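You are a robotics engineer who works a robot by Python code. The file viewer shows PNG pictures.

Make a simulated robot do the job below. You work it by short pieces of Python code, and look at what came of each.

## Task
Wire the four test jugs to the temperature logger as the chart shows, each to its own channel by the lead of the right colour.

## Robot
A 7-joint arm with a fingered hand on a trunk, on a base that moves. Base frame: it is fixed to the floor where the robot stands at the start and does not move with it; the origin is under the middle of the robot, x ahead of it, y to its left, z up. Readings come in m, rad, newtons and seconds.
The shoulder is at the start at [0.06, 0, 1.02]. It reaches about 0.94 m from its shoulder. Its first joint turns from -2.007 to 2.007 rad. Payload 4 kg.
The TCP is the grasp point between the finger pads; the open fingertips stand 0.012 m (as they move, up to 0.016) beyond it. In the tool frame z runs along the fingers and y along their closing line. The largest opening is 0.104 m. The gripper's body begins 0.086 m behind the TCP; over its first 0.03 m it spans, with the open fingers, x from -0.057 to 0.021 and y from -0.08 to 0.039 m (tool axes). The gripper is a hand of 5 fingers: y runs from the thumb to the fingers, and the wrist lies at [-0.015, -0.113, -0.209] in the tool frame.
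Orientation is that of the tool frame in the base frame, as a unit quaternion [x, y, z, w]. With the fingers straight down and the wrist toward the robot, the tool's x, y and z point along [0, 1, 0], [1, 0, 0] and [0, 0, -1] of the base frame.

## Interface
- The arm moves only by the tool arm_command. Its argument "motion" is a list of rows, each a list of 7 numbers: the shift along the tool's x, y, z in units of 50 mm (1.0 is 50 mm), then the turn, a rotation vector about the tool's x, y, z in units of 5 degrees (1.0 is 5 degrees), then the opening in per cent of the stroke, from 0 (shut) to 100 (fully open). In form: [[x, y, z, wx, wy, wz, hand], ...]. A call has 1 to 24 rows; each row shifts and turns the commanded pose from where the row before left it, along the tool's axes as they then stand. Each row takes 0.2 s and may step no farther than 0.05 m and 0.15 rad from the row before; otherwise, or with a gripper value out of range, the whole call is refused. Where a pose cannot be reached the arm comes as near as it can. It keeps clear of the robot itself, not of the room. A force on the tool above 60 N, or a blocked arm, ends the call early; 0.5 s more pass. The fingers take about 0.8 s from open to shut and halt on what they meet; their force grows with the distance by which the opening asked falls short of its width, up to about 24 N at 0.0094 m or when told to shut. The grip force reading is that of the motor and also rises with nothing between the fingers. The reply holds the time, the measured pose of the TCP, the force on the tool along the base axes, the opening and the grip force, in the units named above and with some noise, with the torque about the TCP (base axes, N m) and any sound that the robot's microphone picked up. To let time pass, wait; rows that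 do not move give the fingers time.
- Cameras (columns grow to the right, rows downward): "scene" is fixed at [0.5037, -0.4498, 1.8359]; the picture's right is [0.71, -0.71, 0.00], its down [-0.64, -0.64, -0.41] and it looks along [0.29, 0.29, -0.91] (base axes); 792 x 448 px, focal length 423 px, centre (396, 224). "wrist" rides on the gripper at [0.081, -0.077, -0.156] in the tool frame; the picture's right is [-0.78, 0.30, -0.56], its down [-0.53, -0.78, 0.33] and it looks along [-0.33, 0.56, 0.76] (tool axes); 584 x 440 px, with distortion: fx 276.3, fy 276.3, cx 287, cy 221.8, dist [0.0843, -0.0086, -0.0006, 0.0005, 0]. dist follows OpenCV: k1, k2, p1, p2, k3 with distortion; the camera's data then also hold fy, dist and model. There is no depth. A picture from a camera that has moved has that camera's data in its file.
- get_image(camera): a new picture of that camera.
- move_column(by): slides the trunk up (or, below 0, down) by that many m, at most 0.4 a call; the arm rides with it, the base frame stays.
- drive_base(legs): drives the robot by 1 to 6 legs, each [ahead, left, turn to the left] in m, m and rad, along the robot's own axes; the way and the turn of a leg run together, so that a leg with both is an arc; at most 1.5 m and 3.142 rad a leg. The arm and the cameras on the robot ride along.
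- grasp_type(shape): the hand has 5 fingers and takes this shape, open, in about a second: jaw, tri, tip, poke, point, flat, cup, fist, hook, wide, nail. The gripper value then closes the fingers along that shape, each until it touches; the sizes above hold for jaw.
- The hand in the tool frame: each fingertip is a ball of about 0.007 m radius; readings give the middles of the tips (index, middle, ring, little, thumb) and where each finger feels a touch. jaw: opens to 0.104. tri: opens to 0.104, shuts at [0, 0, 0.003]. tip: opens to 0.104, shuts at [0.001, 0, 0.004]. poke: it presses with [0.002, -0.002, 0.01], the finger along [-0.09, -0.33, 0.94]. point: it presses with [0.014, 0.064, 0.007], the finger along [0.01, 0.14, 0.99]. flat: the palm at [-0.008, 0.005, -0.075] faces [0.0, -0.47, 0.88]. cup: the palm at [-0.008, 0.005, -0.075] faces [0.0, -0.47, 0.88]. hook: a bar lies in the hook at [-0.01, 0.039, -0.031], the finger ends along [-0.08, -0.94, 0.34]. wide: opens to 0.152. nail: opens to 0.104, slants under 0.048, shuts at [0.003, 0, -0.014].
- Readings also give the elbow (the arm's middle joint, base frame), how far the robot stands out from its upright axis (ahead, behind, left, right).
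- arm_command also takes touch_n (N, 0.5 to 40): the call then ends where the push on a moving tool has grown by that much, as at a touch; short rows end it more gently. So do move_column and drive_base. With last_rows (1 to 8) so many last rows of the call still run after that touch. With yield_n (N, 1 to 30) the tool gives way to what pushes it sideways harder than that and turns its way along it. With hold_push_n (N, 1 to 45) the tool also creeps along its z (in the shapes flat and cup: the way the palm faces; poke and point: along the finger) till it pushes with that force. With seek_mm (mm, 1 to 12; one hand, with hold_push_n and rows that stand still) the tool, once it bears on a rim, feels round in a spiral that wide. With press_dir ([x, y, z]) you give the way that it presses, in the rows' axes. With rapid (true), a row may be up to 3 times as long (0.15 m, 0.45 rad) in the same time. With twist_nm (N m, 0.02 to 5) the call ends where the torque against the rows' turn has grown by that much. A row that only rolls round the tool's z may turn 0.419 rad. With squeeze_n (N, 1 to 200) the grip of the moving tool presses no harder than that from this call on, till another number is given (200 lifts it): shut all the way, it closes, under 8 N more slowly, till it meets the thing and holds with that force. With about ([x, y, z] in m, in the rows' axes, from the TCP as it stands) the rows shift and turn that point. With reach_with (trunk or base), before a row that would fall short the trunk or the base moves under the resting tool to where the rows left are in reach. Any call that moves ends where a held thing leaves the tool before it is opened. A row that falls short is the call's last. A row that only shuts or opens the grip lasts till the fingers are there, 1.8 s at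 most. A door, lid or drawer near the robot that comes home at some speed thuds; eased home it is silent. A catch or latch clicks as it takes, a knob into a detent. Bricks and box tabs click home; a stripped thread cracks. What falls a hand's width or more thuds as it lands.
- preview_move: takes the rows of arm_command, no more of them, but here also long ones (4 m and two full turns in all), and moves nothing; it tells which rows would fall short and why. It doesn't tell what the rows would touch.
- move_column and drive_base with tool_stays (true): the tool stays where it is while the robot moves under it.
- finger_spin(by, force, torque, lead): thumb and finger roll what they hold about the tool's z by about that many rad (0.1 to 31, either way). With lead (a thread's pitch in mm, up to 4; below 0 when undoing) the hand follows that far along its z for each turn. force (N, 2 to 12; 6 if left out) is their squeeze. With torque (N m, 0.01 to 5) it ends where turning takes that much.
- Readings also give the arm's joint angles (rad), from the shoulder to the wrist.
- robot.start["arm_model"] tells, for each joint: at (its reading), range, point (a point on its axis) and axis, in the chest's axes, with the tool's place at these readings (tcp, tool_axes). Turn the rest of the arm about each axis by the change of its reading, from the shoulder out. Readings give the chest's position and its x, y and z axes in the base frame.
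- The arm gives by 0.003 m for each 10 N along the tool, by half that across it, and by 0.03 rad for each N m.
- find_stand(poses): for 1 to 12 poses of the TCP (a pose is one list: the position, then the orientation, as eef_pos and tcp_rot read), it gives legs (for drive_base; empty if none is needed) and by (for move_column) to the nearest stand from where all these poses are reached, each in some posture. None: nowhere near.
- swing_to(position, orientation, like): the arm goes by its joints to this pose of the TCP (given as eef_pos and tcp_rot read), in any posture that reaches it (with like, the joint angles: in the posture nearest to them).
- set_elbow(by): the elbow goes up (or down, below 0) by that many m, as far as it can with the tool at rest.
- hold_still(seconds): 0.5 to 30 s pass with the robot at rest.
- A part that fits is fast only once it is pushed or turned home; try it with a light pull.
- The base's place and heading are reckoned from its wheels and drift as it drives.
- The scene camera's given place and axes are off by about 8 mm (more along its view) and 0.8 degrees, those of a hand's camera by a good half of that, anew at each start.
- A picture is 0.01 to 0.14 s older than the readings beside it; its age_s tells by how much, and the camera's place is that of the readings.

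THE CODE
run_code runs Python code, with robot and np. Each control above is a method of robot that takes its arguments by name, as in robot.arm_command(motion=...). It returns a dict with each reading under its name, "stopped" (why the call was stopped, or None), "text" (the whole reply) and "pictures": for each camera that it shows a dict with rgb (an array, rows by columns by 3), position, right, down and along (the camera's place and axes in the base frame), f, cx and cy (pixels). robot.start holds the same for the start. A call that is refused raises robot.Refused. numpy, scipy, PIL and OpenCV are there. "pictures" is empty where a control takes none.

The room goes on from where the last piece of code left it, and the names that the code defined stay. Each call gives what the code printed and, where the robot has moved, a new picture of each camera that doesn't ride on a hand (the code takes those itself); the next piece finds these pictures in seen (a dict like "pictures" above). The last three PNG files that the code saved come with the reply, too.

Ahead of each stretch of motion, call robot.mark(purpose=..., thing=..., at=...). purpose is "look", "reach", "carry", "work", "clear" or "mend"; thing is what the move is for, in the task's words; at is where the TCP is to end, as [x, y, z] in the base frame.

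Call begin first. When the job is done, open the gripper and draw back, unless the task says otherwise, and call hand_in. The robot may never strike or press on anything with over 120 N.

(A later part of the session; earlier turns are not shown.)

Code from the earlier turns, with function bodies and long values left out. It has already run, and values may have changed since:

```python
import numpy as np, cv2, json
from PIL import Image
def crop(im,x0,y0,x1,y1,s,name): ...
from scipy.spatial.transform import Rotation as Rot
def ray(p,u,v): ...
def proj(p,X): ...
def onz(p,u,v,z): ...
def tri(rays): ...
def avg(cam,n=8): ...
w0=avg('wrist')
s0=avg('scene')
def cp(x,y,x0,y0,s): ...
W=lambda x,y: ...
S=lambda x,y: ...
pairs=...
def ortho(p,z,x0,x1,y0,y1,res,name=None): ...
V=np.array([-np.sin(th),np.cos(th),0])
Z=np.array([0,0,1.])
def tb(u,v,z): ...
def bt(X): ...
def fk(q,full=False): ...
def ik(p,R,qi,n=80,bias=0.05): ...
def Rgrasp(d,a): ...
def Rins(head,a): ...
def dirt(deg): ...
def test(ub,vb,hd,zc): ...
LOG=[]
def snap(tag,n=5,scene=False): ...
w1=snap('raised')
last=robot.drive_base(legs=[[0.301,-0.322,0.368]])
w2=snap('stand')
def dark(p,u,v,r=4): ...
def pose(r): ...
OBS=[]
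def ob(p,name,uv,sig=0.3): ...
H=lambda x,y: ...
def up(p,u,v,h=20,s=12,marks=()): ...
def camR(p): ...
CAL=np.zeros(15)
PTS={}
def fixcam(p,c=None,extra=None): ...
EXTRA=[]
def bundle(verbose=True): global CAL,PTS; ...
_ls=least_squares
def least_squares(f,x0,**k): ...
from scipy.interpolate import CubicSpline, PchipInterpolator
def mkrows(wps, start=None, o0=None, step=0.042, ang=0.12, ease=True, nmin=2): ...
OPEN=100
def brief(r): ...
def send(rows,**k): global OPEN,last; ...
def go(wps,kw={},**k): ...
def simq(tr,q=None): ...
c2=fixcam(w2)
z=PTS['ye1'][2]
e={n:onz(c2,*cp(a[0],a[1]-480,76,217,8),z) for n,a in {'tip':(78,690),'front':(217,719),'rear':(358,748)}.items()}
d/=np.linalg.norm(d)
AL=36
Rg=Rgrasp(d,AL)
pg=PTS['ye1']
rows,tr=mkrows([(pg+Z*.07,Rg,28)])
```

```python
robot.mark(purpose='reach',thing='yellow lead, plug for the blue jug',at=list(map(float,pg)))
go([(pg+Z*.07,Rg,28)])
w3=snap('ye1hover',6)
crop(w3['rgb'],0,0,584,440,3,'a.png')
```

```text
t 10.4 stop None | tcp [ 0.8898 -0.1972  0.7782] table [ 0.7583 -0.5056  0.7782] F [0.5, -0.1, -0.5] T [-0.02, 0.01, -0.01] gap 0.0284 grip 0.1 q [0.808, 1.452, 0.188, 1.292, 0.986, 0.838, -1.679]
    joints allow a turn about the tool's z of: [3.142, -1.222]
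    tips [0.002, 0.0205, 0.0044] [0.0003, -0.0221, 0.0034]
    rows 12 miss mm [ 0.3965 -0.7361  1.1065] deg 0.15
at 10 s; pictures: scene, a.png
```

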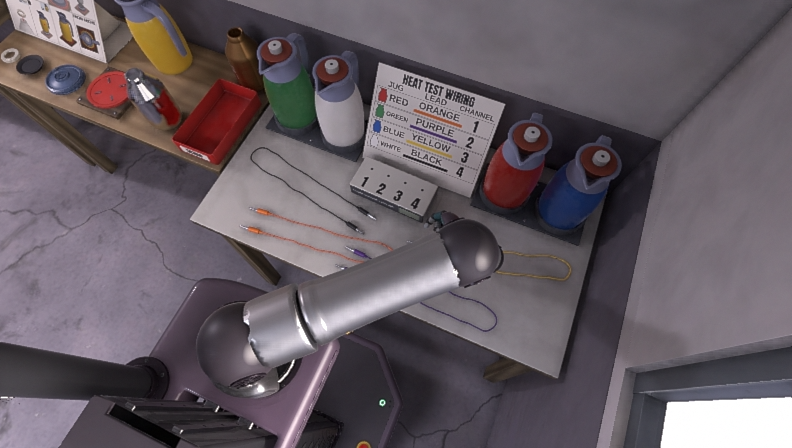

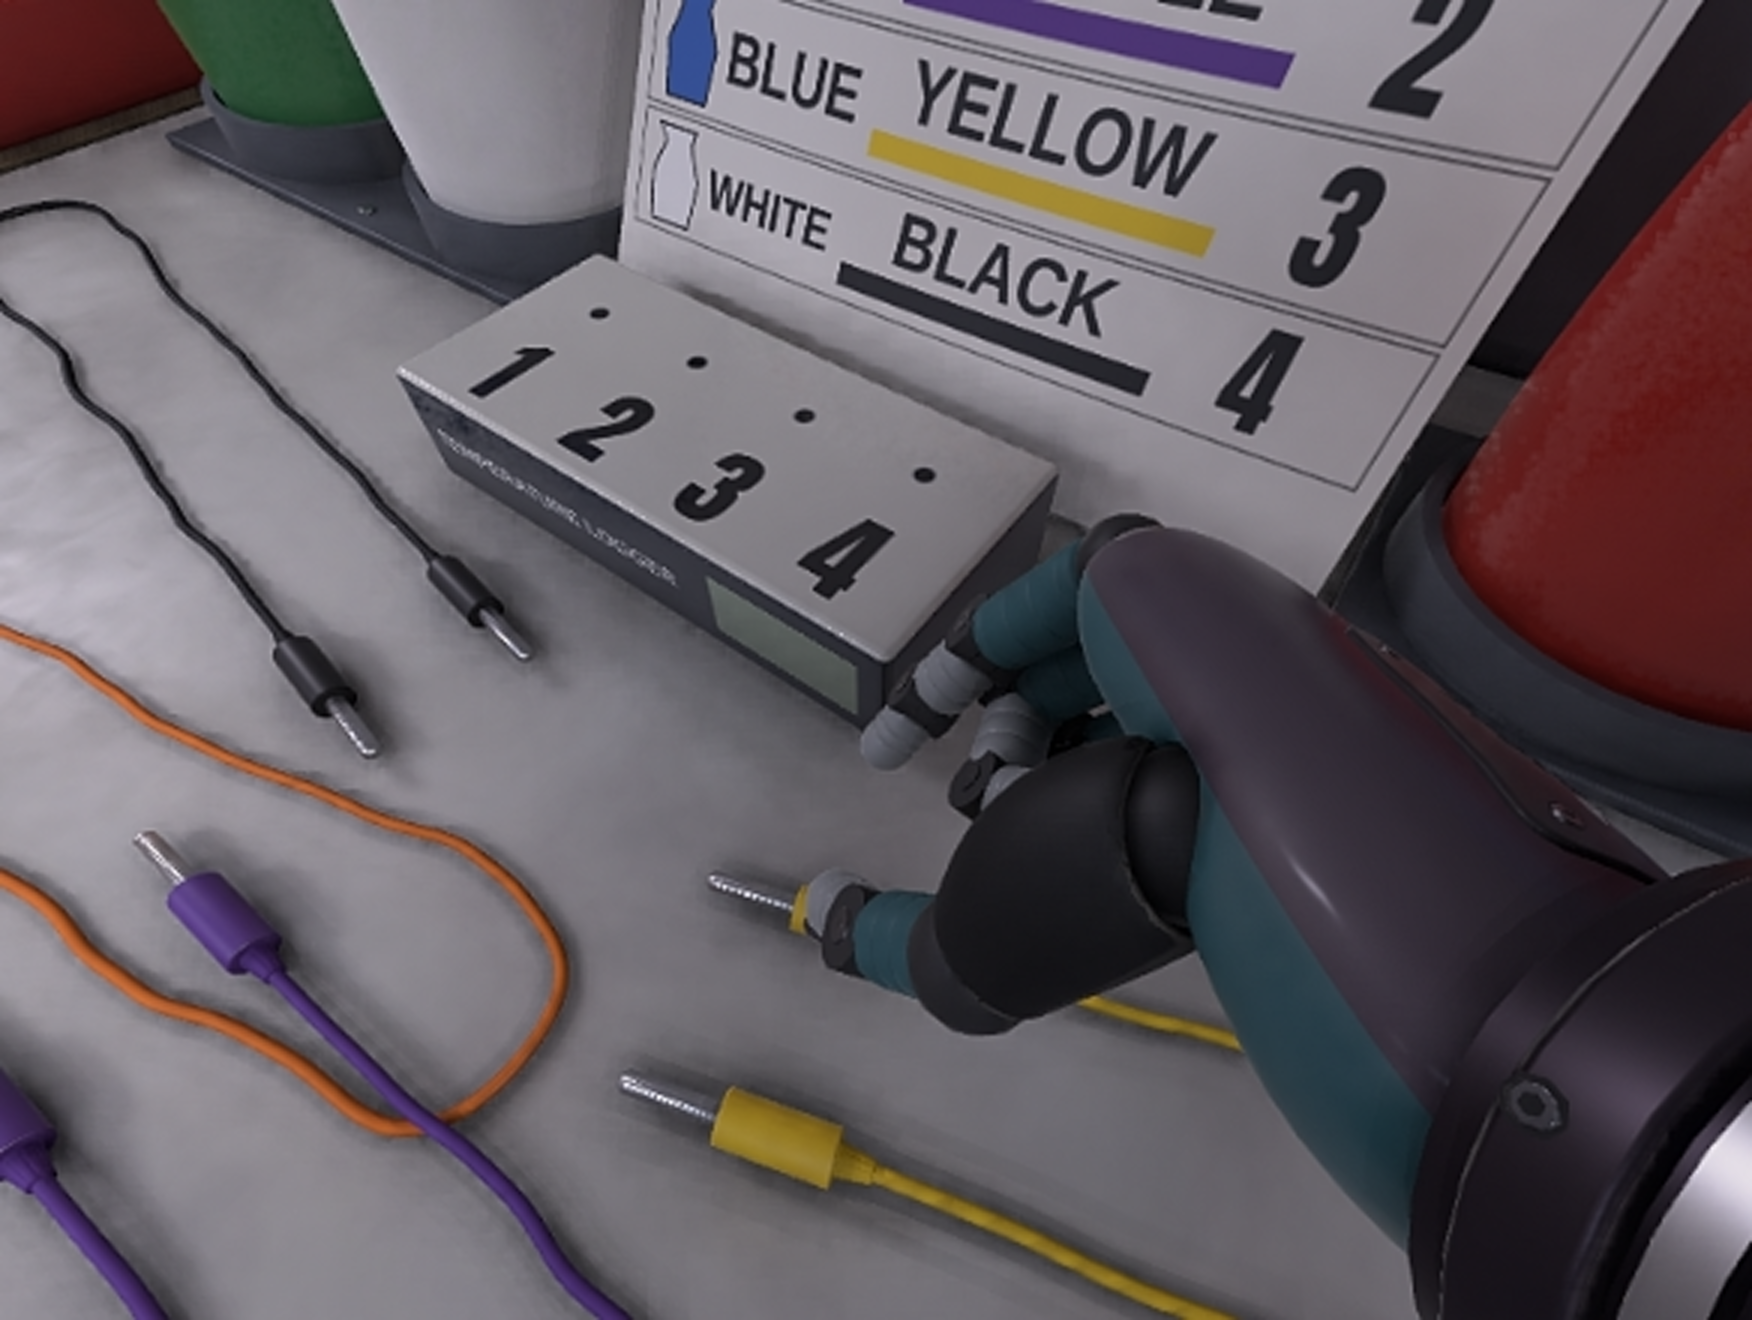

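```python
T3=lambda x,y:cp(x,y,0,0,3)
for n,a in zip(('h1','h2','h3','h4'),((599,314),(696,362),(804,415),(925,474))): ob(w3,n,dark(w3,*T3(*a),r=6))
for k,a in {'bl1':(465,591),'bl2':(314,675),'pu1':(224,923),'ye2':(776,1138)}.items(): ob(w3,k,T3(*a),.6)
bundle()
def tipsuv(w,c=None):
    p,R=pose(w['r']);cc=fixcam(w,c);return [proj(cc,p+R@np.array(t)) for t in (w['r']['fingertips'][0],w['r']['fingertips'][4])]
m=tipsuv(w3);print(m)
Image.fromarray(np.hstack([up(w3,280,280,50,9,m+[proj(fixcam(w3),PTS['ye1'])]),up(w3,250,375,50,9)])).save('a.png')
```

```text
cal [-0.0016 -0.0013 -0.0055 -0.0022 -0.0051 -0.0008  0.0021 -0.0008 -0.0017
 -0.001   0.0048  0.0025  0.     -0.0029 -0.0045] 
sd [0.0022 0.0027 0.002  0.0028 0.0023 0.0026 0.0049 0.0045 0.0039 0.004
 0.0043 0.004  0.0017 0.0019 0.0024]
bl1 [0.8363 0.0022 0.7069] table [ 0.7805 -0.3004  0.7069] sd [0.0026 0.0022 0.0024]
bl2 [ 0.7793 -0.0074  0.707 ] table [ 0.7239 -0.2887  0.707 ] sd [0.0026 0.0022 0.0024]
blue [ 1.2384 -0.4135  1.0067] table [ 1.0051 -0.8333  1.0067] sd [0.004  0.0033 0.003 ]
green [0.9245 0.4081 1.0068] table [1.0095 0.0462 1.0068] sd [0.0034 0.0043 0.0031]
h1 [0.9374 0.0666 0.7552] table [ 0.8981 -0.2769  0.7552] sd [0.0027 0.0023 0.0023]
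h2 [0.9549 0.0145 0.7552] table [ 0.8955 -0.3318  0.7552] sd [0.0028 0.0023 0.0023]
h3 [ 0.9724 -0.0377  0.7552] table [ 0.893  -0.3868  0.7552] sd [0.0028 0.0023 0.0023]
h4 [ 0.9899 -0.0898  0.7552] table [ 0.8904 -0.4417  0.7552] sd [0.0028 0.0023 0.0023]
pu1 [ 0.7361 -0.0859  0.7074] table [ 0.6552 -0.3463  0.7074] sd [0.0025 0.0022 0.0025]
pu2 [ 0.6806 -0.1054  0.7071] table [ 0.5964 -0.3444  0.7071] sd [0.0026 0.0023 0.0025]
red [ 1.1799 -0.256   1.0068] table [ 1.0075 -0.6654  1.0068] sd [0.0035 0.0028 0.003 ]
white [0.9858 0.2495 1.0068] table [ 1.0093 -0.1239  1.0068] sd [0.0033 0.0036 0.0031]
ye1 [ 0.8847 -0.1936  0.7071] table [ 0.7548 -0.5005  0.7071] sd [0.0028 0.0025 0.0024]
ye2 [ 0.8389 -0.2287  0.7072] table [ 0.6994 -0.5166  0.7072] sd [0.0027 0.0024 0.0025]
rms 0.3082599722429804 []
[array([291.1687, 249.698 ]), array([275.4783, 304.2261])]
at 10 s; pictures: a.png
```

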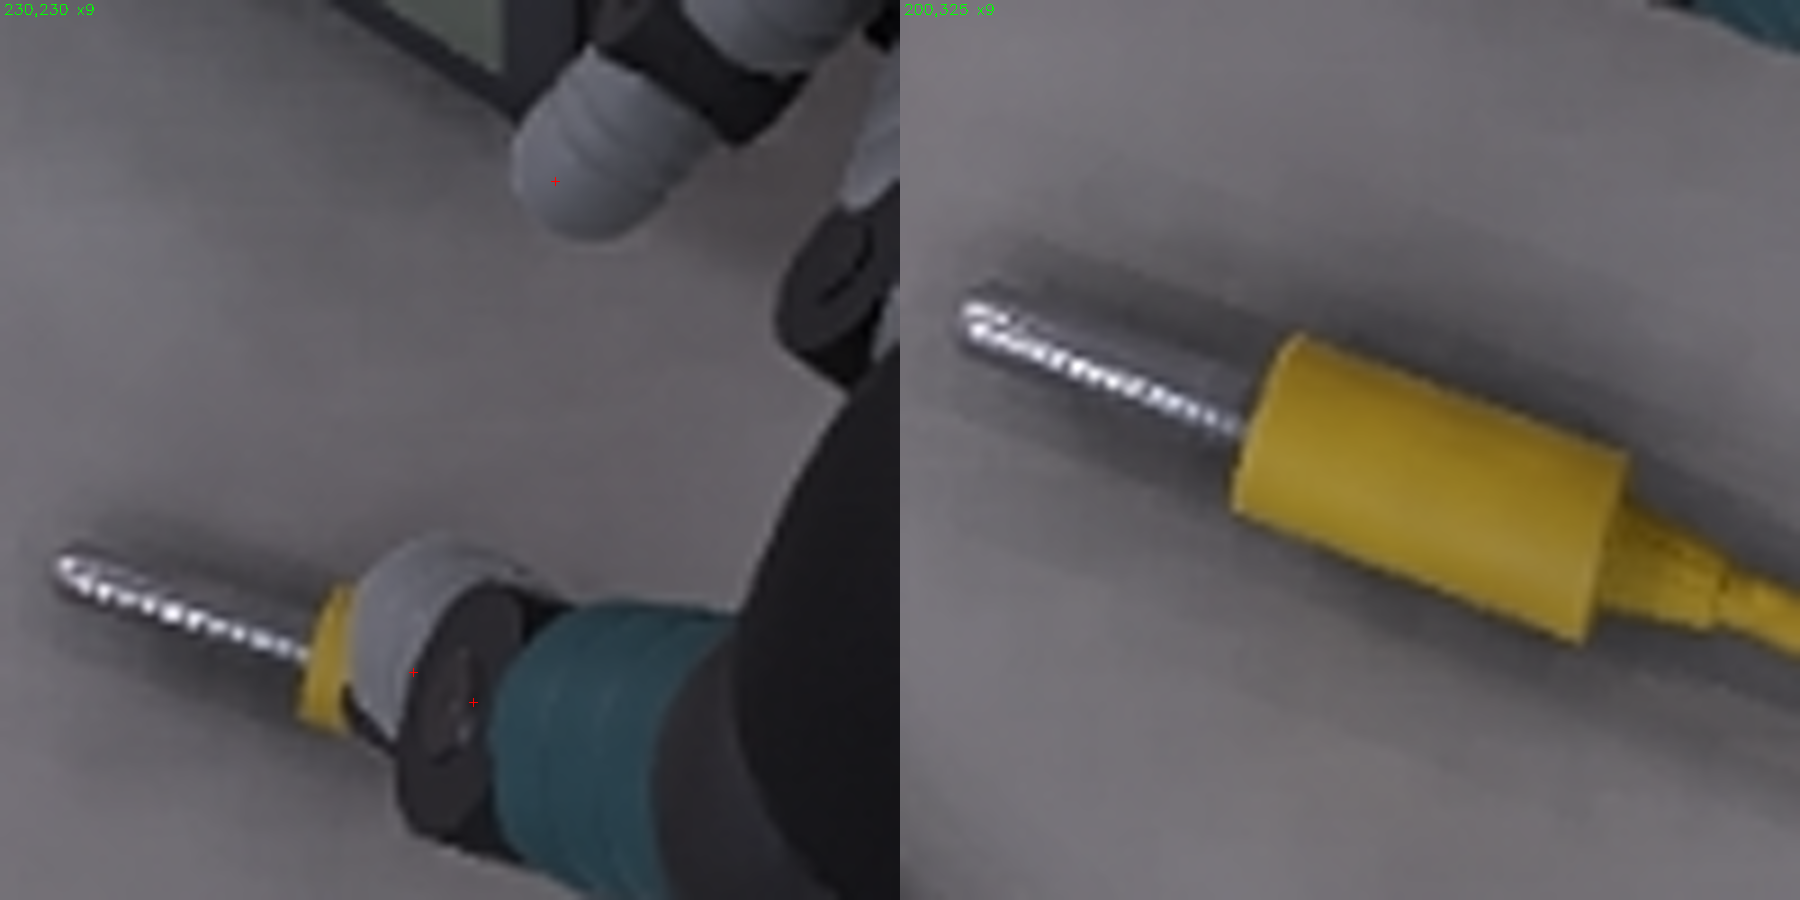

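```python
def g1(c,P):
    m=tipsuv(w3,c);return np.r_[(m[0]-np.array(cp(589,165,230,230,9)))/.8,(m[1]-np.array(cp(447,632,230,230,9)))/1.5]
EXTRA.append(g1);bundle();print(g1(CAL,PTS))
c3=fixcam(w3);z=PTS['ye2'][2]
A=lambda x,y:cp(x-900,y,200,325,9)
def across(cc,a,b,c0):
    # width between two silhouette points, at the range of c0
    o,d1=ray(cc,*a);o,d2=ray(cc,*b);return np.linalg.norm(d1-d2)*np.linalg.norm(c0-o)
f=onz(c3,*A(1267,422),z);rr=onz(c3,*A(1606,548),z);tp=onz(c3,*A(955,308),z)
print('len',np.linalg.norm(f-rr),'pin',np.linalg.norm(tp-f),'dia',across(c3,A(1298,334),A(1233,511),f),across(c3,A(1627,457),A(1583,643),rr))
B=lambda x,y:cp(x,y,230,230,9)
f1=onz(c3,*B(320,652),z);t1=onz(c3,*B(52,565),z);print(f1,t1,np.linalg.norm(f1-t1));d1=(t1-f1)/np.linalg.norm(t1-f1);print(d1,d,f1-d*.016,PTS['ye1'])
for n,a in {'fl':(398,372),'fr':(886,663),'br':(1058,469),'bl':(598,254)}.items(): print(n,bt(onz(c3,*T3(*a),PTS['h1'][2])))
p,R=pose(w3['r'])
for n,a in {'dip':(922,708),'pip':(975,640),'mcp':(1120,555)}.items():
    o,dd=ray(c3,*T3(*a));o=R.T@(o-p);dd=R.T@dd
    print(n,o+dd*(.004-o[0])/dd[0])
```

```text
cal [-0.0042  0.0002 -0.0063 -0.0025 -0.005  -0.0006  0.0008 -0.0004  0.0001
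 -0.0022  0.003   0.0028  0.0007 -0.0041 -0.0046] 
sd [0.0007 0.0008 0.0018 0.0027 0.0022 0.0026 0.0048 0.0043 0.003  0.0038
 0.004  0.0039 0.0017 0.0017 0.0024]
bl1 [0.8332 0.0017 0.7072] table [ 0.7774 -0.2997  0.7072] sd [0.001  0.0014 0.0018]
bl2 [ 0.7763 -0.0079  0.7072] table [ 0.7209 -0.2881  0.7072] sd [0.0009 0.0014 0.0018]
blue [ 1.2346 -0.413   1.0059] table [ 1.0017 -0.8315  1.0059] sd [0.0028 0.0016 0.0026]
green [0.9217 0.407  1.006 ] table [1.0066 0.0462 1.006 ] sd [0.0029 0.004  0.0027]
h1 [0.9341 0.066  0.7553] table [ 0.8947 -0.2763  0.7553] sd [0.0011 0.0015 0.0017]
h2 [0.9515 0.014  0.7553] table [ 0.8922 -0.3311  0.7553] sd [0.0011 0.0013 0.0017]
h3 [ 0.969  -0.0381  0.7553] table [ 0.8896 -0.3859  0.7553] sd [0.001  0.0012 0.0017]
h4 [ 0.9864 -0.0901  0.7552] table [ 0.8871 -0.4407  0.7552] sd [0.001  0.0011 0.0017]
pu1 [ 0.7332 -0.0862  0.7077] table [ 0.6524 -0.3455  0.7077] sd [0.0009 0.0012 0.0019]
pu2 [ 0.6779 -0.1056  0.7073] table [ 0.5938 -0.3436  0.7073] sd [0.0011 0.0014 0.0019]
red [ 1.1763 -0.256   1.006 ] table [ 1.0041 -0.664   1.006 ] sd [0.0023 0.0013 0.0026]
white [0.9829 0.2485 1.006 ] table [ 1.0062 -0.1237  1.006 ] sd [0.0026 0.0031 0.0027]
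ye1 [ 0.8814 -0.1936  0.7073] table [ 0.7518 -0.4993  0.7073] sd [0.0011 0.0011 0.0018]
ye2 [ 0.8357 -0.2287  0.7074] table [ 0.6964 -0.5154  0.7074] sd [0.0009 0.0009 0.0019]
rms 0.3046271101896995 []
[-0.4269 -0.5781  0.2013  1.0687]
len 0.031402538684776764 pin 0.03039950491798732 dia 0.013847868574833737 0.0135472096737618
[ 0.8715 -0.1806  0.7074] [ 0.8536 -0.1568  0.7074] 0.029840271989337936
[-0.6003  0.7998  0.    ] [-0.6154  0.7882  0.    ] [ 0.8814 -0.1933  0.7074] [ 0.8814 -0.1936  0.7073]
fl [ 0.8216 -0.2414  0.7553]
fr [ 0.8102 -0.4746  0.7553]
br [ 0.9151 -0.4792  0.7553]
bl [ 0.9275 -0.2442  0.7553]
dip [ 0.004   0.0244 -0.0118]
pip [ 0.004   0.0392 -0.026 ]
mcp [ 0.004   0.0413 -0.0684]
at 10 s; pictures: none, as the robot has not moved
```

```python
MID=np.array([.001,-.0006,.004])
d=(d1+d)/2;d/=np.linalg.norm(d)
Rg=Rgrasp(d,AL);pc=PTS['ye1'].copy()
pg=pc-Rg@MID
go([(pg+Z*.011,Rg,25)])
w4=snap('ye1low',5)
cc=fixcam(w4)
Image.fromarray(up(w4,280,275,70,8,tipsuv(w4)+[proj(cc,pc+d*s) for s in(-.016,0,.016,.046)])).save('a.png')
```

```text
t 11.3 stop None | tcp [ 0.8853 -0.1965  0.7192] table [ 0.7543 -0.5033  0.7192] F [-0.6, 0.2, 0.6] T [0.01, -0.01, 0.0] gap 0.0247 grip 0.1 q [0.81, 1.611, 0.197, 1.161, 0.979, 0.824, -1.707]
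    joints allow a turn about the tool's z of: [2.967, -0.698]
    tips [-0.0004, 0.0203, 0.0043] [0.0005, -0.021, 0.0033]
    rows 2 miss mm [ 1.4622 -0.7176 -1.7326] deg 0.03
at 11 s; pictures: scene, a.png
```

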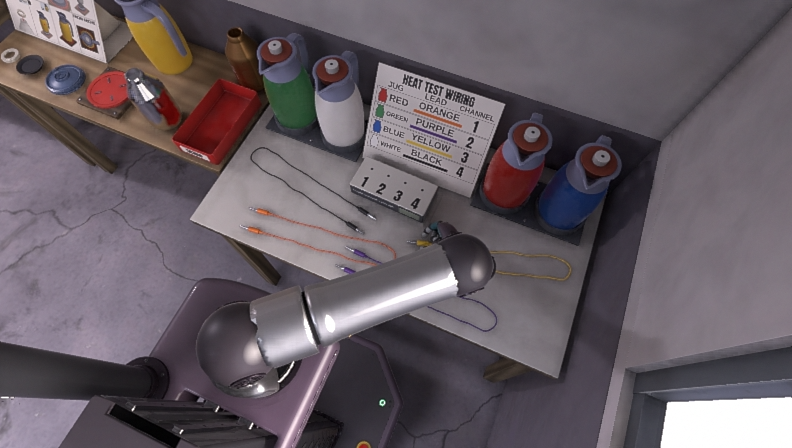

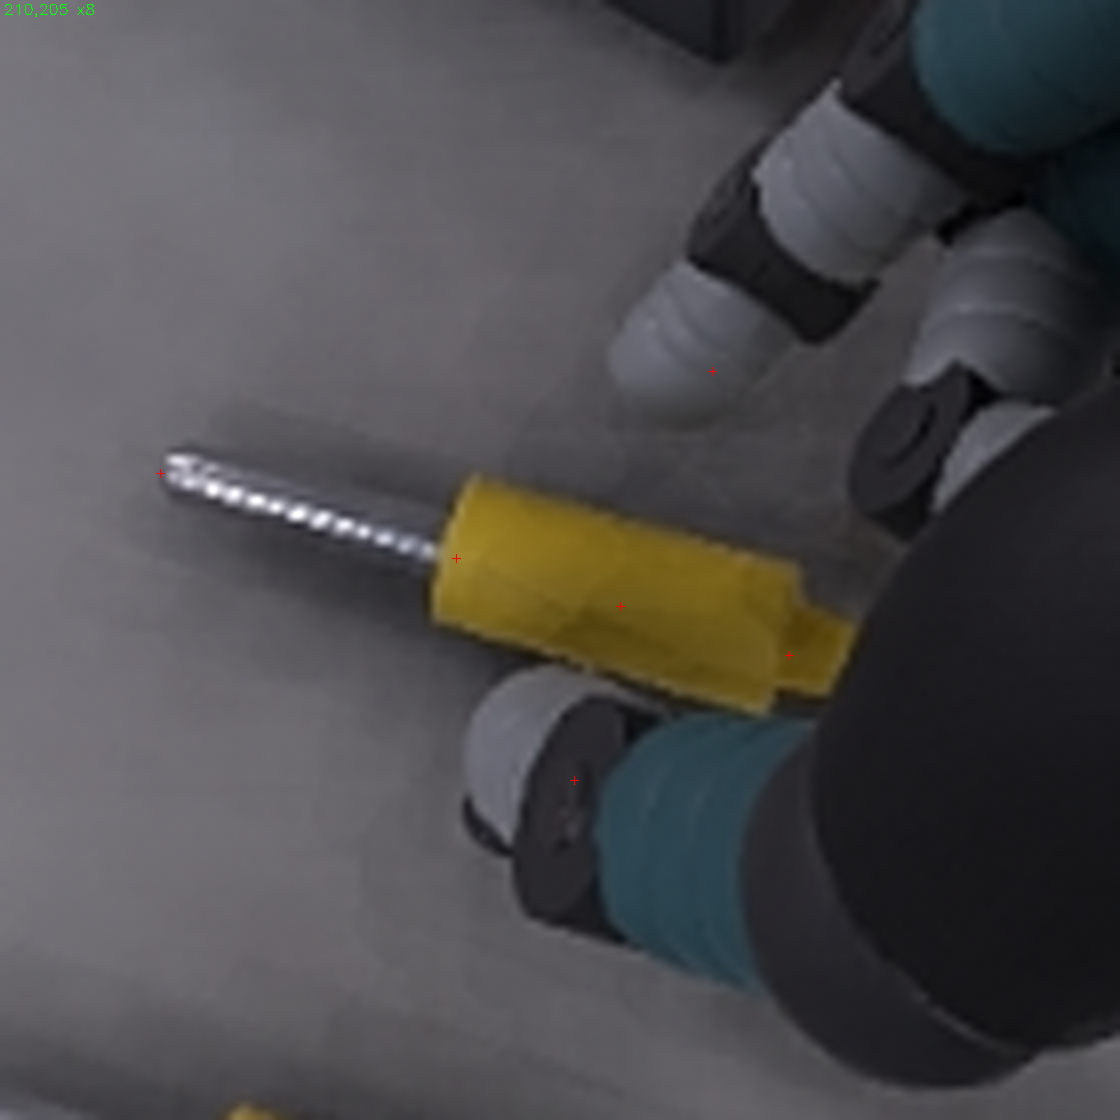

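```python
go([(pg-Z*.004,Rg,24)],kw=dict(touch_n=2.0),step=.003,ease=False)
w5=snap('ye1touch',5)
cc=fixcam(w5)
Image.fromarray(up(w5,280,275,70,8,tipsuv(w5)+[proj(cc,pc+d*s) for s in(-.016,0,.016,.046)])).save('a.png')
print(pg)
```

```text
t 12.7 stop stopped in row 5: the force on the tool changed by as much as was asked; the commanded pose now lies on the row's line, as far along as the tool got | tcp [ 0.8843 -0.1951  0.7135] table [ 0.7539 -0.5017  0.7135] F [0.7, -0.2, 0.7] T [0.03, 0.0, 0.01] gap 0.0246 grip 0.0 q [0.801, 1.641, 0.187, 1.133, 0.995, 0.829, -1.717]
    touch: [-, -, -, -, [-0.0054, -0.0221, 0.0116]]
    joints allow a turn about the tool's z of: [2.967, -0.698]
    stopped in row 5: the force on the tool changed by as much as was asked; the commanded pose now lies on the row's line, as far along as the tool got
    tips [-0.0004, 0.0203, 0.0043] [0.0005, -0.021, 0.0033]
    rows 5 miss mm [0.4622 0.6824 7.5674] deg 0.03
[ 0.8838 -0.1958  0.7099]
at 13 s; pictures: scene, a.png
```

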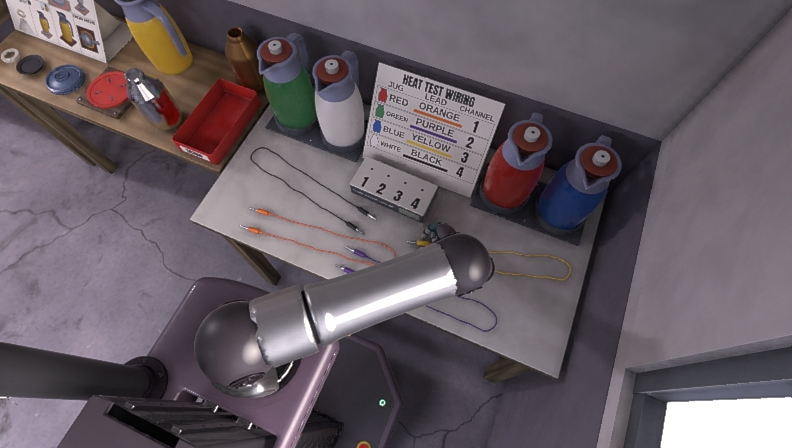

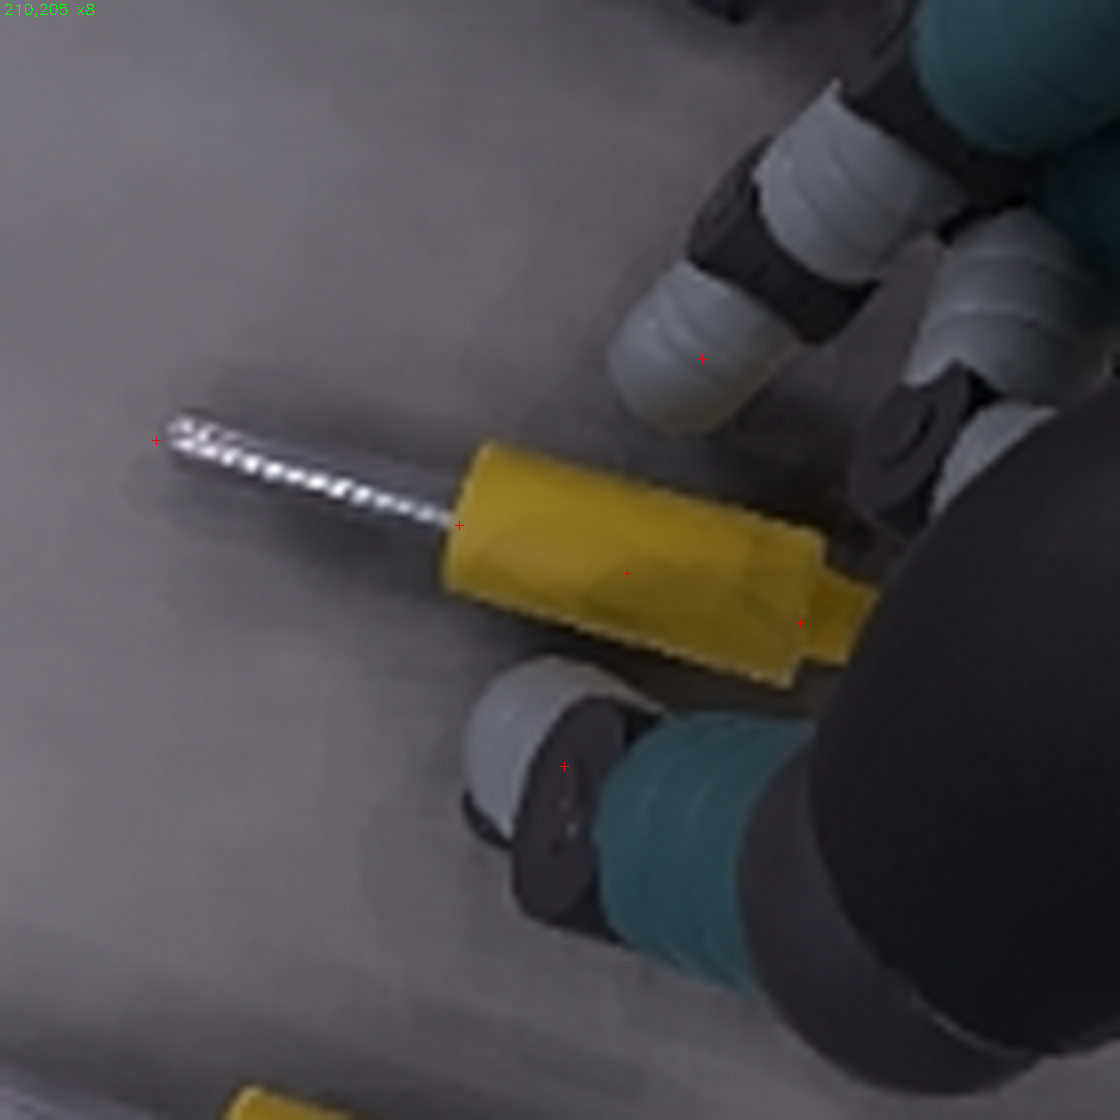

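```python
send([[0,0,0,0,0,0,0]],squeeze_n=12)
w6=snap('ye1grip',5)
cc=fixcam(w6)
Image.fromarray(up(w6,280,275,70,8,tipsuv(w6)+[proj(cc,pc+d*s) for s in(-.016,0,.016,.046)])).save('a.png')
```

```text
t 14.3 stop None | tcp [ 0.8842 -0.1953  0.7136] table [ 0.7537 -0.5018  0.7136] F [0.2, 0.1, -0.3] T [-0.02, 0.0, 0.01] gap 0.0081 grip 11.6 q [0.801, 1.641, 0.187, 1.134, 0.995, 0.829, -1.719]
    mean force: [0.21, -0.1, 0.44]
    touch: [[0.002, 0.0047, 0.0053], -, -, -, [0.0002, -0.008, 0.0044]]
    joints allow a turn about the tool's z of: [2.967, -0.698]
    tips [0.0024, 0.0096, 0.0043] [-0.0007, -0.0129, 0.0032]
at 14 s; pictures: scene, a.png
```

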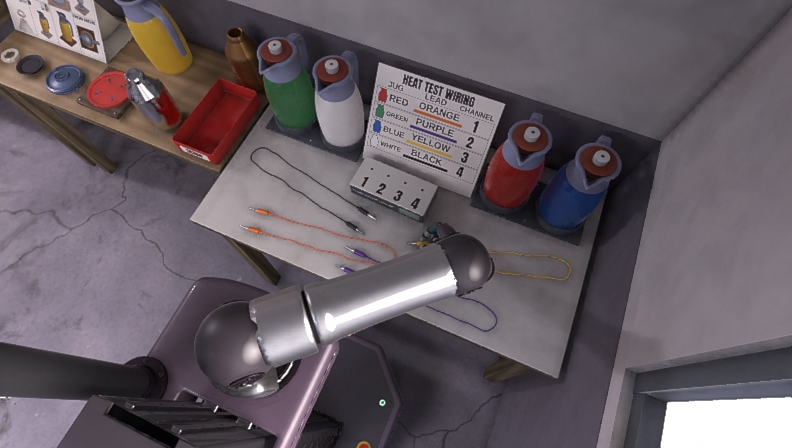

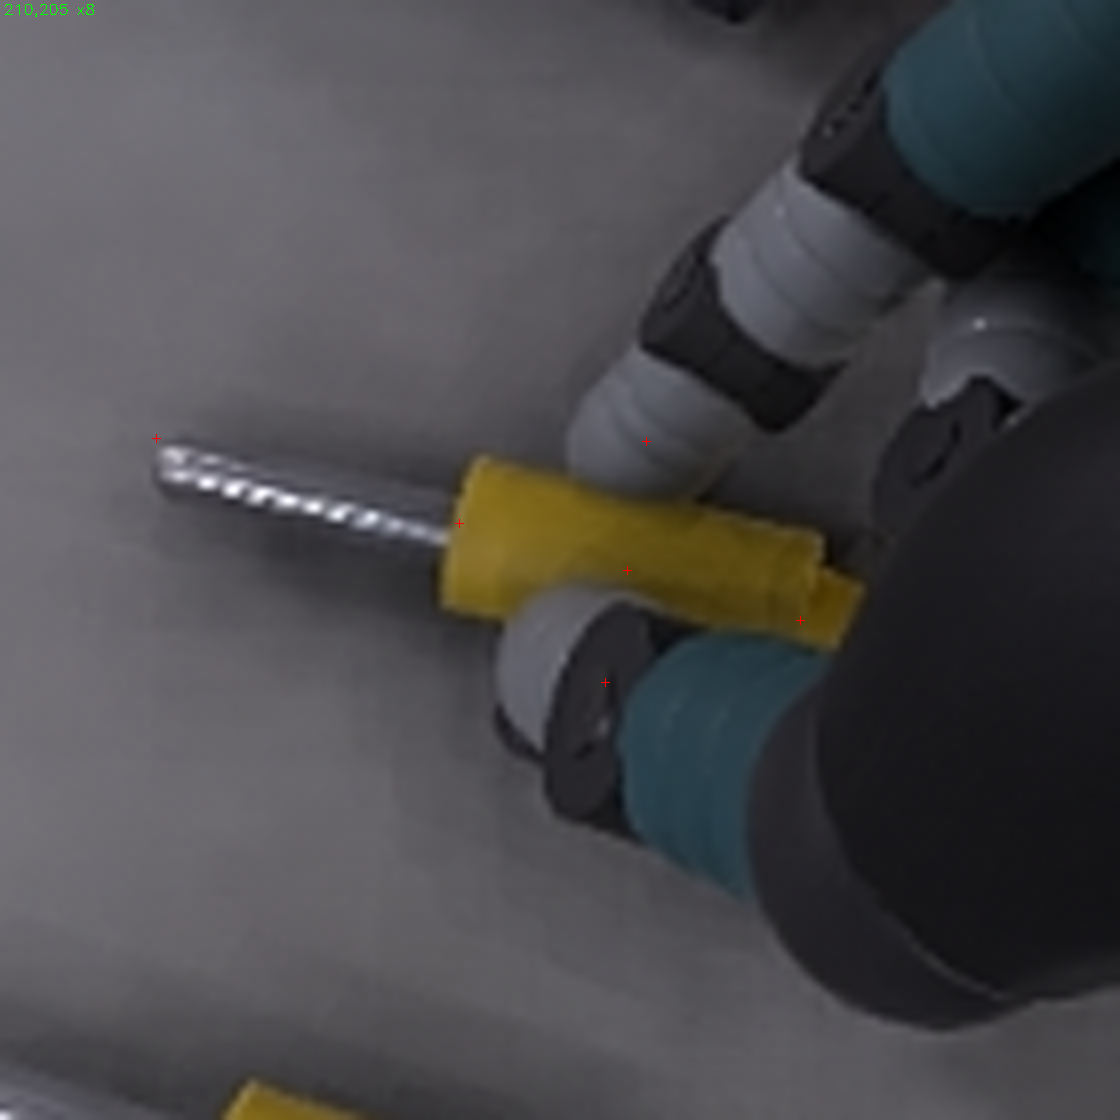

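```python
# nominal camera mount in the tool frame, from the pictures so far
ms=[(pose(w['r'])[1].T@(w['position']-pose(w['r'])[0]),pose(w['r'])[1].T@camR(w)) for w in LOG if 'r' in w]
print(np.array([m[0] for m in ms]))
MT=np.mean([m[0] for m in ms],0);MR=Rot.from_matrix(np.array([m[1] for m in ms])).mean().as_matrix();print(MT,MR)
def toolcam():
    p=dict(w0);p.pop('kind');p.update(position=MT,right=MR[:,0],down=MR[:,1],along=MR[:,2]);return fixcam(p)
def wpose(w):
    R=camR(w)@MR.T;return w['position']-R@MT,R
LB,RB,LP=.0316,.0069,.030
def model(cam,c,dd):
    n=np.cross(dd,c-cam['position']);n/=np.linalg.norm(n)
    if proj(cam,c+n*.005)[1]>proj(cam,c)[1]: n=-n
    return {'ft':c+dd*LB/2+n*RB,'fb':c+dd*LB/2-n*RB,'rt':c-dd*LB/2+n*RB,'rb':c-dd*LB/2-n*RB,'tip':c+dd*(LB/2+LP)}
def fitplug(cam,obs,c0,d0,sc,sd):
    # sc: 3x3 weight on the centre, sd: 3x3 weight on the direction
    def un(x): dd=d0+x[3:];return c0+x[:3],dd/np.linalg.norm(dd)
    def f(x):
        c,dd=un(x);M=model(cam,c,dd)
        return np.r_[np.concatenate([(proj(cam,M[k])-np.array(v))/.5 for k,v in obs.items()]),sc@x[:3],sd@(dd-d0),x[3:]@d0*100]
    s=_ls(f,np.zeros(6),x_scale=.001,method='lm');c,dd=un(s.x);print('  res px',np.round(s.fun[:2*len(obs)]*.5,1))
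    return c,dd
K=lambda x,y:cp(x,y,210,205,8)
p,R=wpose(w6);dn=R.T@(-Z)
tc=toolcam()
pin0=np.array([np.cos(np.radians(AL)),0,np.sin(np.radians(AL))])
cT,dT=fitplug(tc,{'ft':K(478,457),'fb':K(443,606),'rt':K(823,537),'tip':K(153,465)},R.T@(np.r_[pc[:2],.7078]-p),pin0,np.vstack([np.eye(3)/.003,dn/.0007]),np.vstack([np.eye(3)/.2,dn/.005]))
print(cT,dT,p+R@cT)
# the same for the lying plug just before
p5,R5=wpose(w5);dn5=R5.T@(-Z)
c5,d5=fitplug(tc,{'ft':K(483,442),'fb':K(444,585),'rt':K(827,535),'rb':K(788,686),'tip':K(163,430)},R5.T@(np.r_[pc[:2],.7078]-p5),pin0,np.vstack([np.eye(3)/.003,dn/.0007]),np.vstack([np.eye(3)/.2,dn/.005]))
print(c5,d5,p5+R5@c5)
robot.mark(purpose='carry',thing='yellow lead, plug for the blue jug',at=list(map(float,PTS['blue']+Z*.06)))
p,R=pose(last)
go([(p+Z*.012,R,0),(p+Z*.06-V*.008,R,0)],step=.02)
w7=snap('ye1lift',5)
Image.fromarray(up(w7,280,275,70,8,[proj(tc,x) for x in model(tc,cT,dT).values()])).save('a.png')
```

```text
[[ 0.0819 -0.0784 -0.1573]
 [ 0.0814 -0.0769 -0.1553]
 [ 0.0813 -0.0769 -0.1565]
 [ 0.0822 -0.0752 -0.1554]
 [ 0.0814 -0.0761 -0.1555]
 [ 0.0808 -0.0763 -0.1556]]
[ 0.0815 -0.0766 -0.1559] [[-0.7768 -0.5331 -0.3353]
 [ 0.2943 -0.778   0.5551]
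 [-0.5568  0.3325  0.7612]]
  res px [ 0.3  0.1  0.2  0.4 -0.3 -0.2 -0.2 -0.4]
[-0.0009 -0.002   0.0058] [ 0.8077 -0.0536  0.5872] [ 0.8815 -0.1942  0.7078]
  res px [ 0.6 -0.2  0.2  0.5 -0.4 -0.4 -0.4  0.1  0.   0. ]
[-0.0006 -0.001   0.0057] [ 0.8093 -0.0047  0.5874] [ 0.8824 -0.1933  0.7081]
t 15.7 stop None | tcp [ 0.8847 -0.203   0.7731] table [ 0.7514 -0.5092  0.7731] F [-0.4, -0.2, 0.7] T [0.01, 0.03, 0.03] gap 0.008 grip 12.3 q [0.827, 1.477, 0.194, 1.285, 0.981, 0.829, -1.693]
    touch: [[0.0007, 0.0046, 0.0057], -, -, -, [0.0, -0.0078, 0.0044]]
    joints allow a turn about the tool's z of: [3.316, -1.047]
    tips [0.0024, 0.0096, 0.0043] [-0.0007, -0.0129, 0.0032]
    rows 4 miss mm [-2.393  -0.2414 -0.5   ] deg 0.25
at 16 s; pictures: scene, a.png
```

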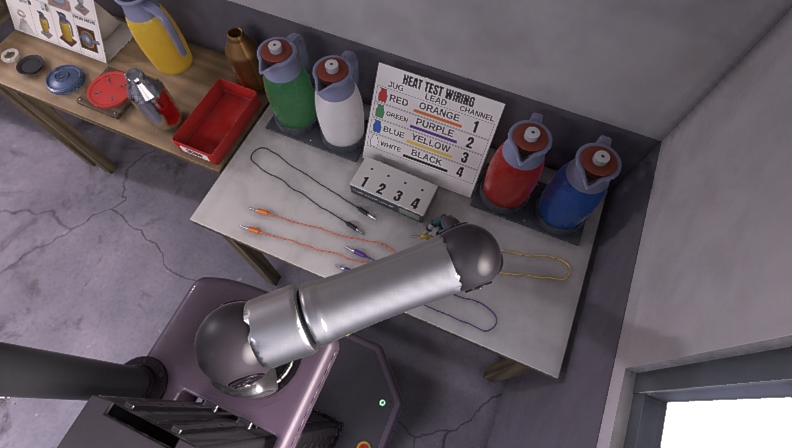

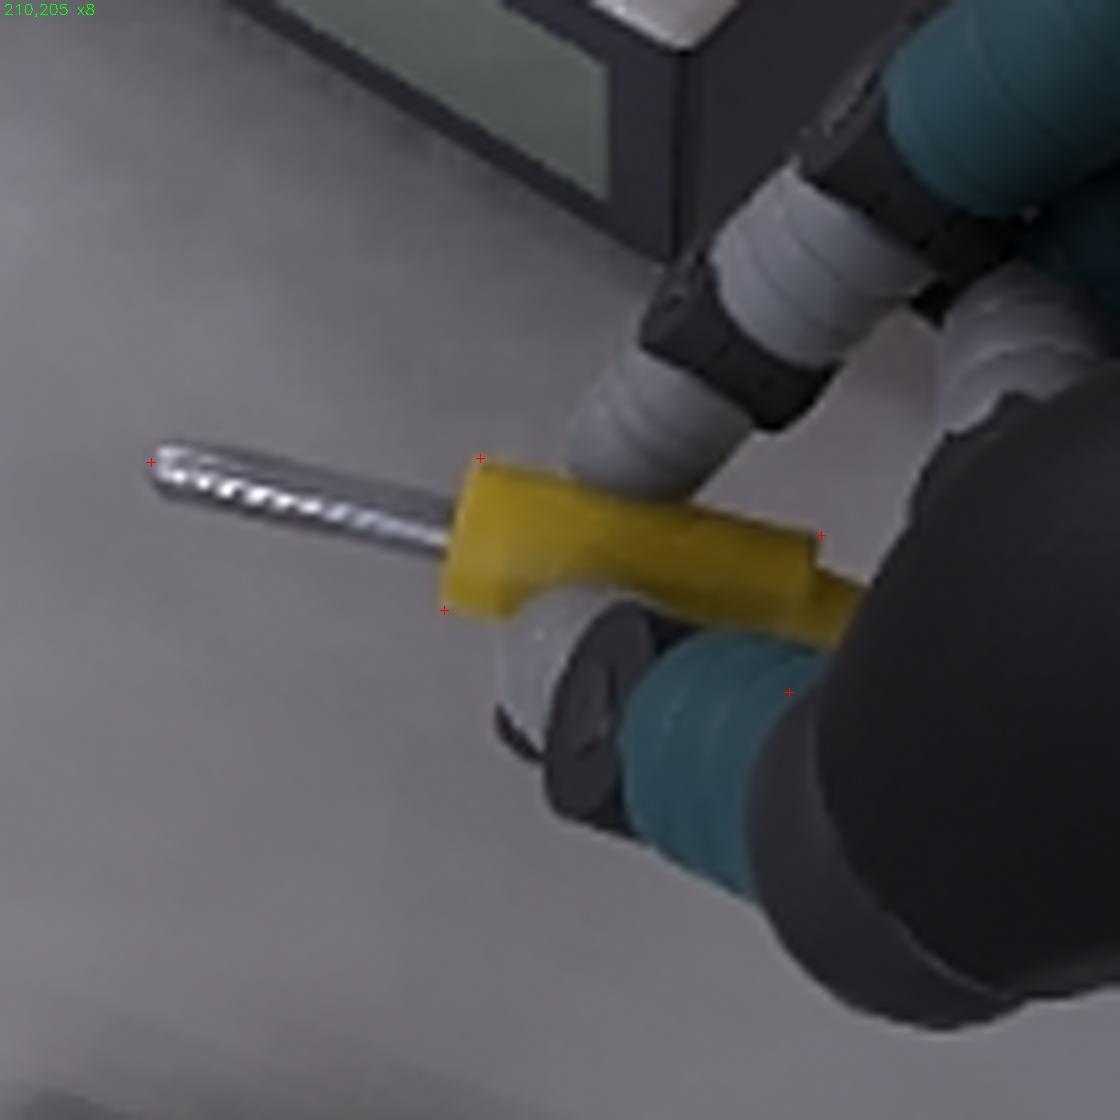

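```python
def Rplug(head,a,dT):
    R=Rins(head,a);v=R@dT;ax=np.cross(v,-Z);s=np.linalg.norm(ax)
    return Rot.from_rotvec(ax/s*np.arctan2(s,v@-Z)).as_matrix()@R
def tipT(cT,dT): return cT+dT*(LB/2+LP)
def slerp(Ra,Rb,s): return Rot.from_rotvec(Rot.from_matrix(Rb@Ra.T).as_rotvec()*s).as_matrix()@Ra
Ri=Rplug(-55,AL,dT);p,R=pose(last)
ph=PTS['blue']+Z*.022-Ri@tipT(cT,dT)
wps=[(tb(.80,-.62,.97),slerp(R,Ri,.45),0),(tb(.91,-.765,1.085),slerp(R,Ri,.85),0),(ph,Ri,0)]
rows,tr=mkrows(wps);print(len(rows))
print(robot.preview_move(motion=rows[:24])['text'])
for (q,e_),(pp,RR) in list(zip(simq(tr),tr))[::2]: print(np.round(q,2),round(e_,4),'tip',np.round(bt(pp+RR@tipT(cT,dT)),3),'cam',np.round(bt(pp+RR@MT),3))
```

```text
14
every row is in reach
fingertips at the last pose, as now bent (base frame): [[1.238, -0.402, 1.074], [1.193, -0.388, 1.118], [1.195, -0.393, 1.136], [1.196, -0.396, 1.148], [1.226, -0.42, 1.075]]
[ 0.84  1.41  0.2   1.35  0.98  0.79 -1.73] 0.0 tip [ 0.735 -0.472  0.784] cam [ 0.682 -0.554  0.967]
[ 0.88  1.16  0.24  1.53  1.    0.65 -1.87] 0.0 tip [ 0.746 -0.509  0.847] cam [ 0.675 -0.553  1.036]
[ 0.9   0.97  0.28  1.6   1.    0.54 -1.98] 0.0 tip [ 0.769 -0.559  0.906] cam [ 0.677 -0.562  1.091]
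[ 0.93  0.85  0.32  1.59  0.99  0.45 -2.11] 0.0 tip [ 0.8   -0.618  0.958] cam [ 0.686 -0.583  1.127]
[ 0.96  0.83  0.37  1.48  0.96  0.38 -2.25] 0.0 tip [ 0.847 -0.691  1.012] cam [ 0.711 -0.624  1.153]
[ 0.97  0.94  0.45  1.27  0.92  0.29 -2.43] 0.0 tip [ 0.908 -0.762  1.036] cam [ 0.756 -0.672  1.143]
[ 0.9   1.15  0.48  0.94  0.85  0.26 -2.54] 0.0 tip [ 0.982 -0.819  1.032] cam [ 0.818 -0.717  1.109]
at 16 s; pictures: scene
```

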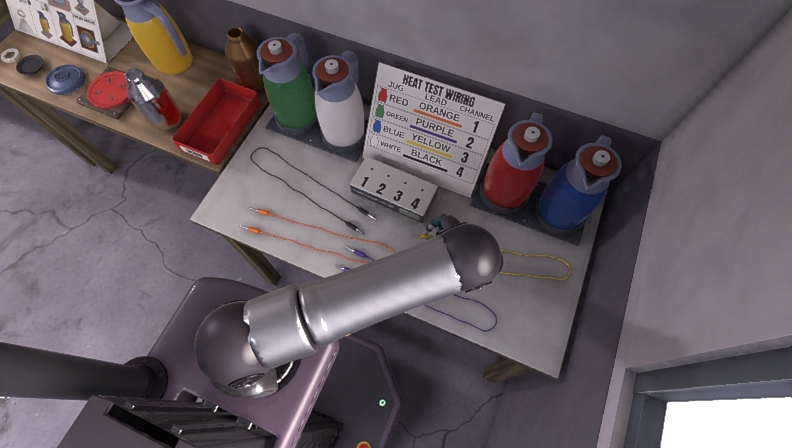

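```python
go(wps,step=.036)
w8=snap('bluehover',6)
cc=fixcam(w8);p,R=wpose(w8)
Image.fromarray(up(w8,250,265,90,7,[proj(tc,x) for x in model(tc,cT,dT).values()]+[proj(cc,PTS['blue'])])).save('a.png')
crop(w8['rgb'],0,0,584,440,2,'b.png')
```

```text
t 19.5 stop None | tcp [ 1.2297 -0.4091  1.0767] table [ 0.9985 -0.8261  1.0767] F [0.4, 0.5, -0.4] T [0.0, 0.0, -0.01] gap 0.0083 grip 12.1 q [0.86, 1.21, 0.447, 0.841, 0.908, 0.279, -2.602]
    touch: [[0.002, 0.005, 0.0054], -, -, -, [0.002, -0.0066, 0.004]]
    joints allow a turn about the tool's z of: [0.175, -0.698]
    tips [0.0024, 0.0096, 0.0043] [0.0032, -0.0118, 0.0023]
    rows 16 miss mm [-1.5384 -0.5402  0.1461] deg 0.19
at 20 s; pictures: scene, a.png, b.png
```

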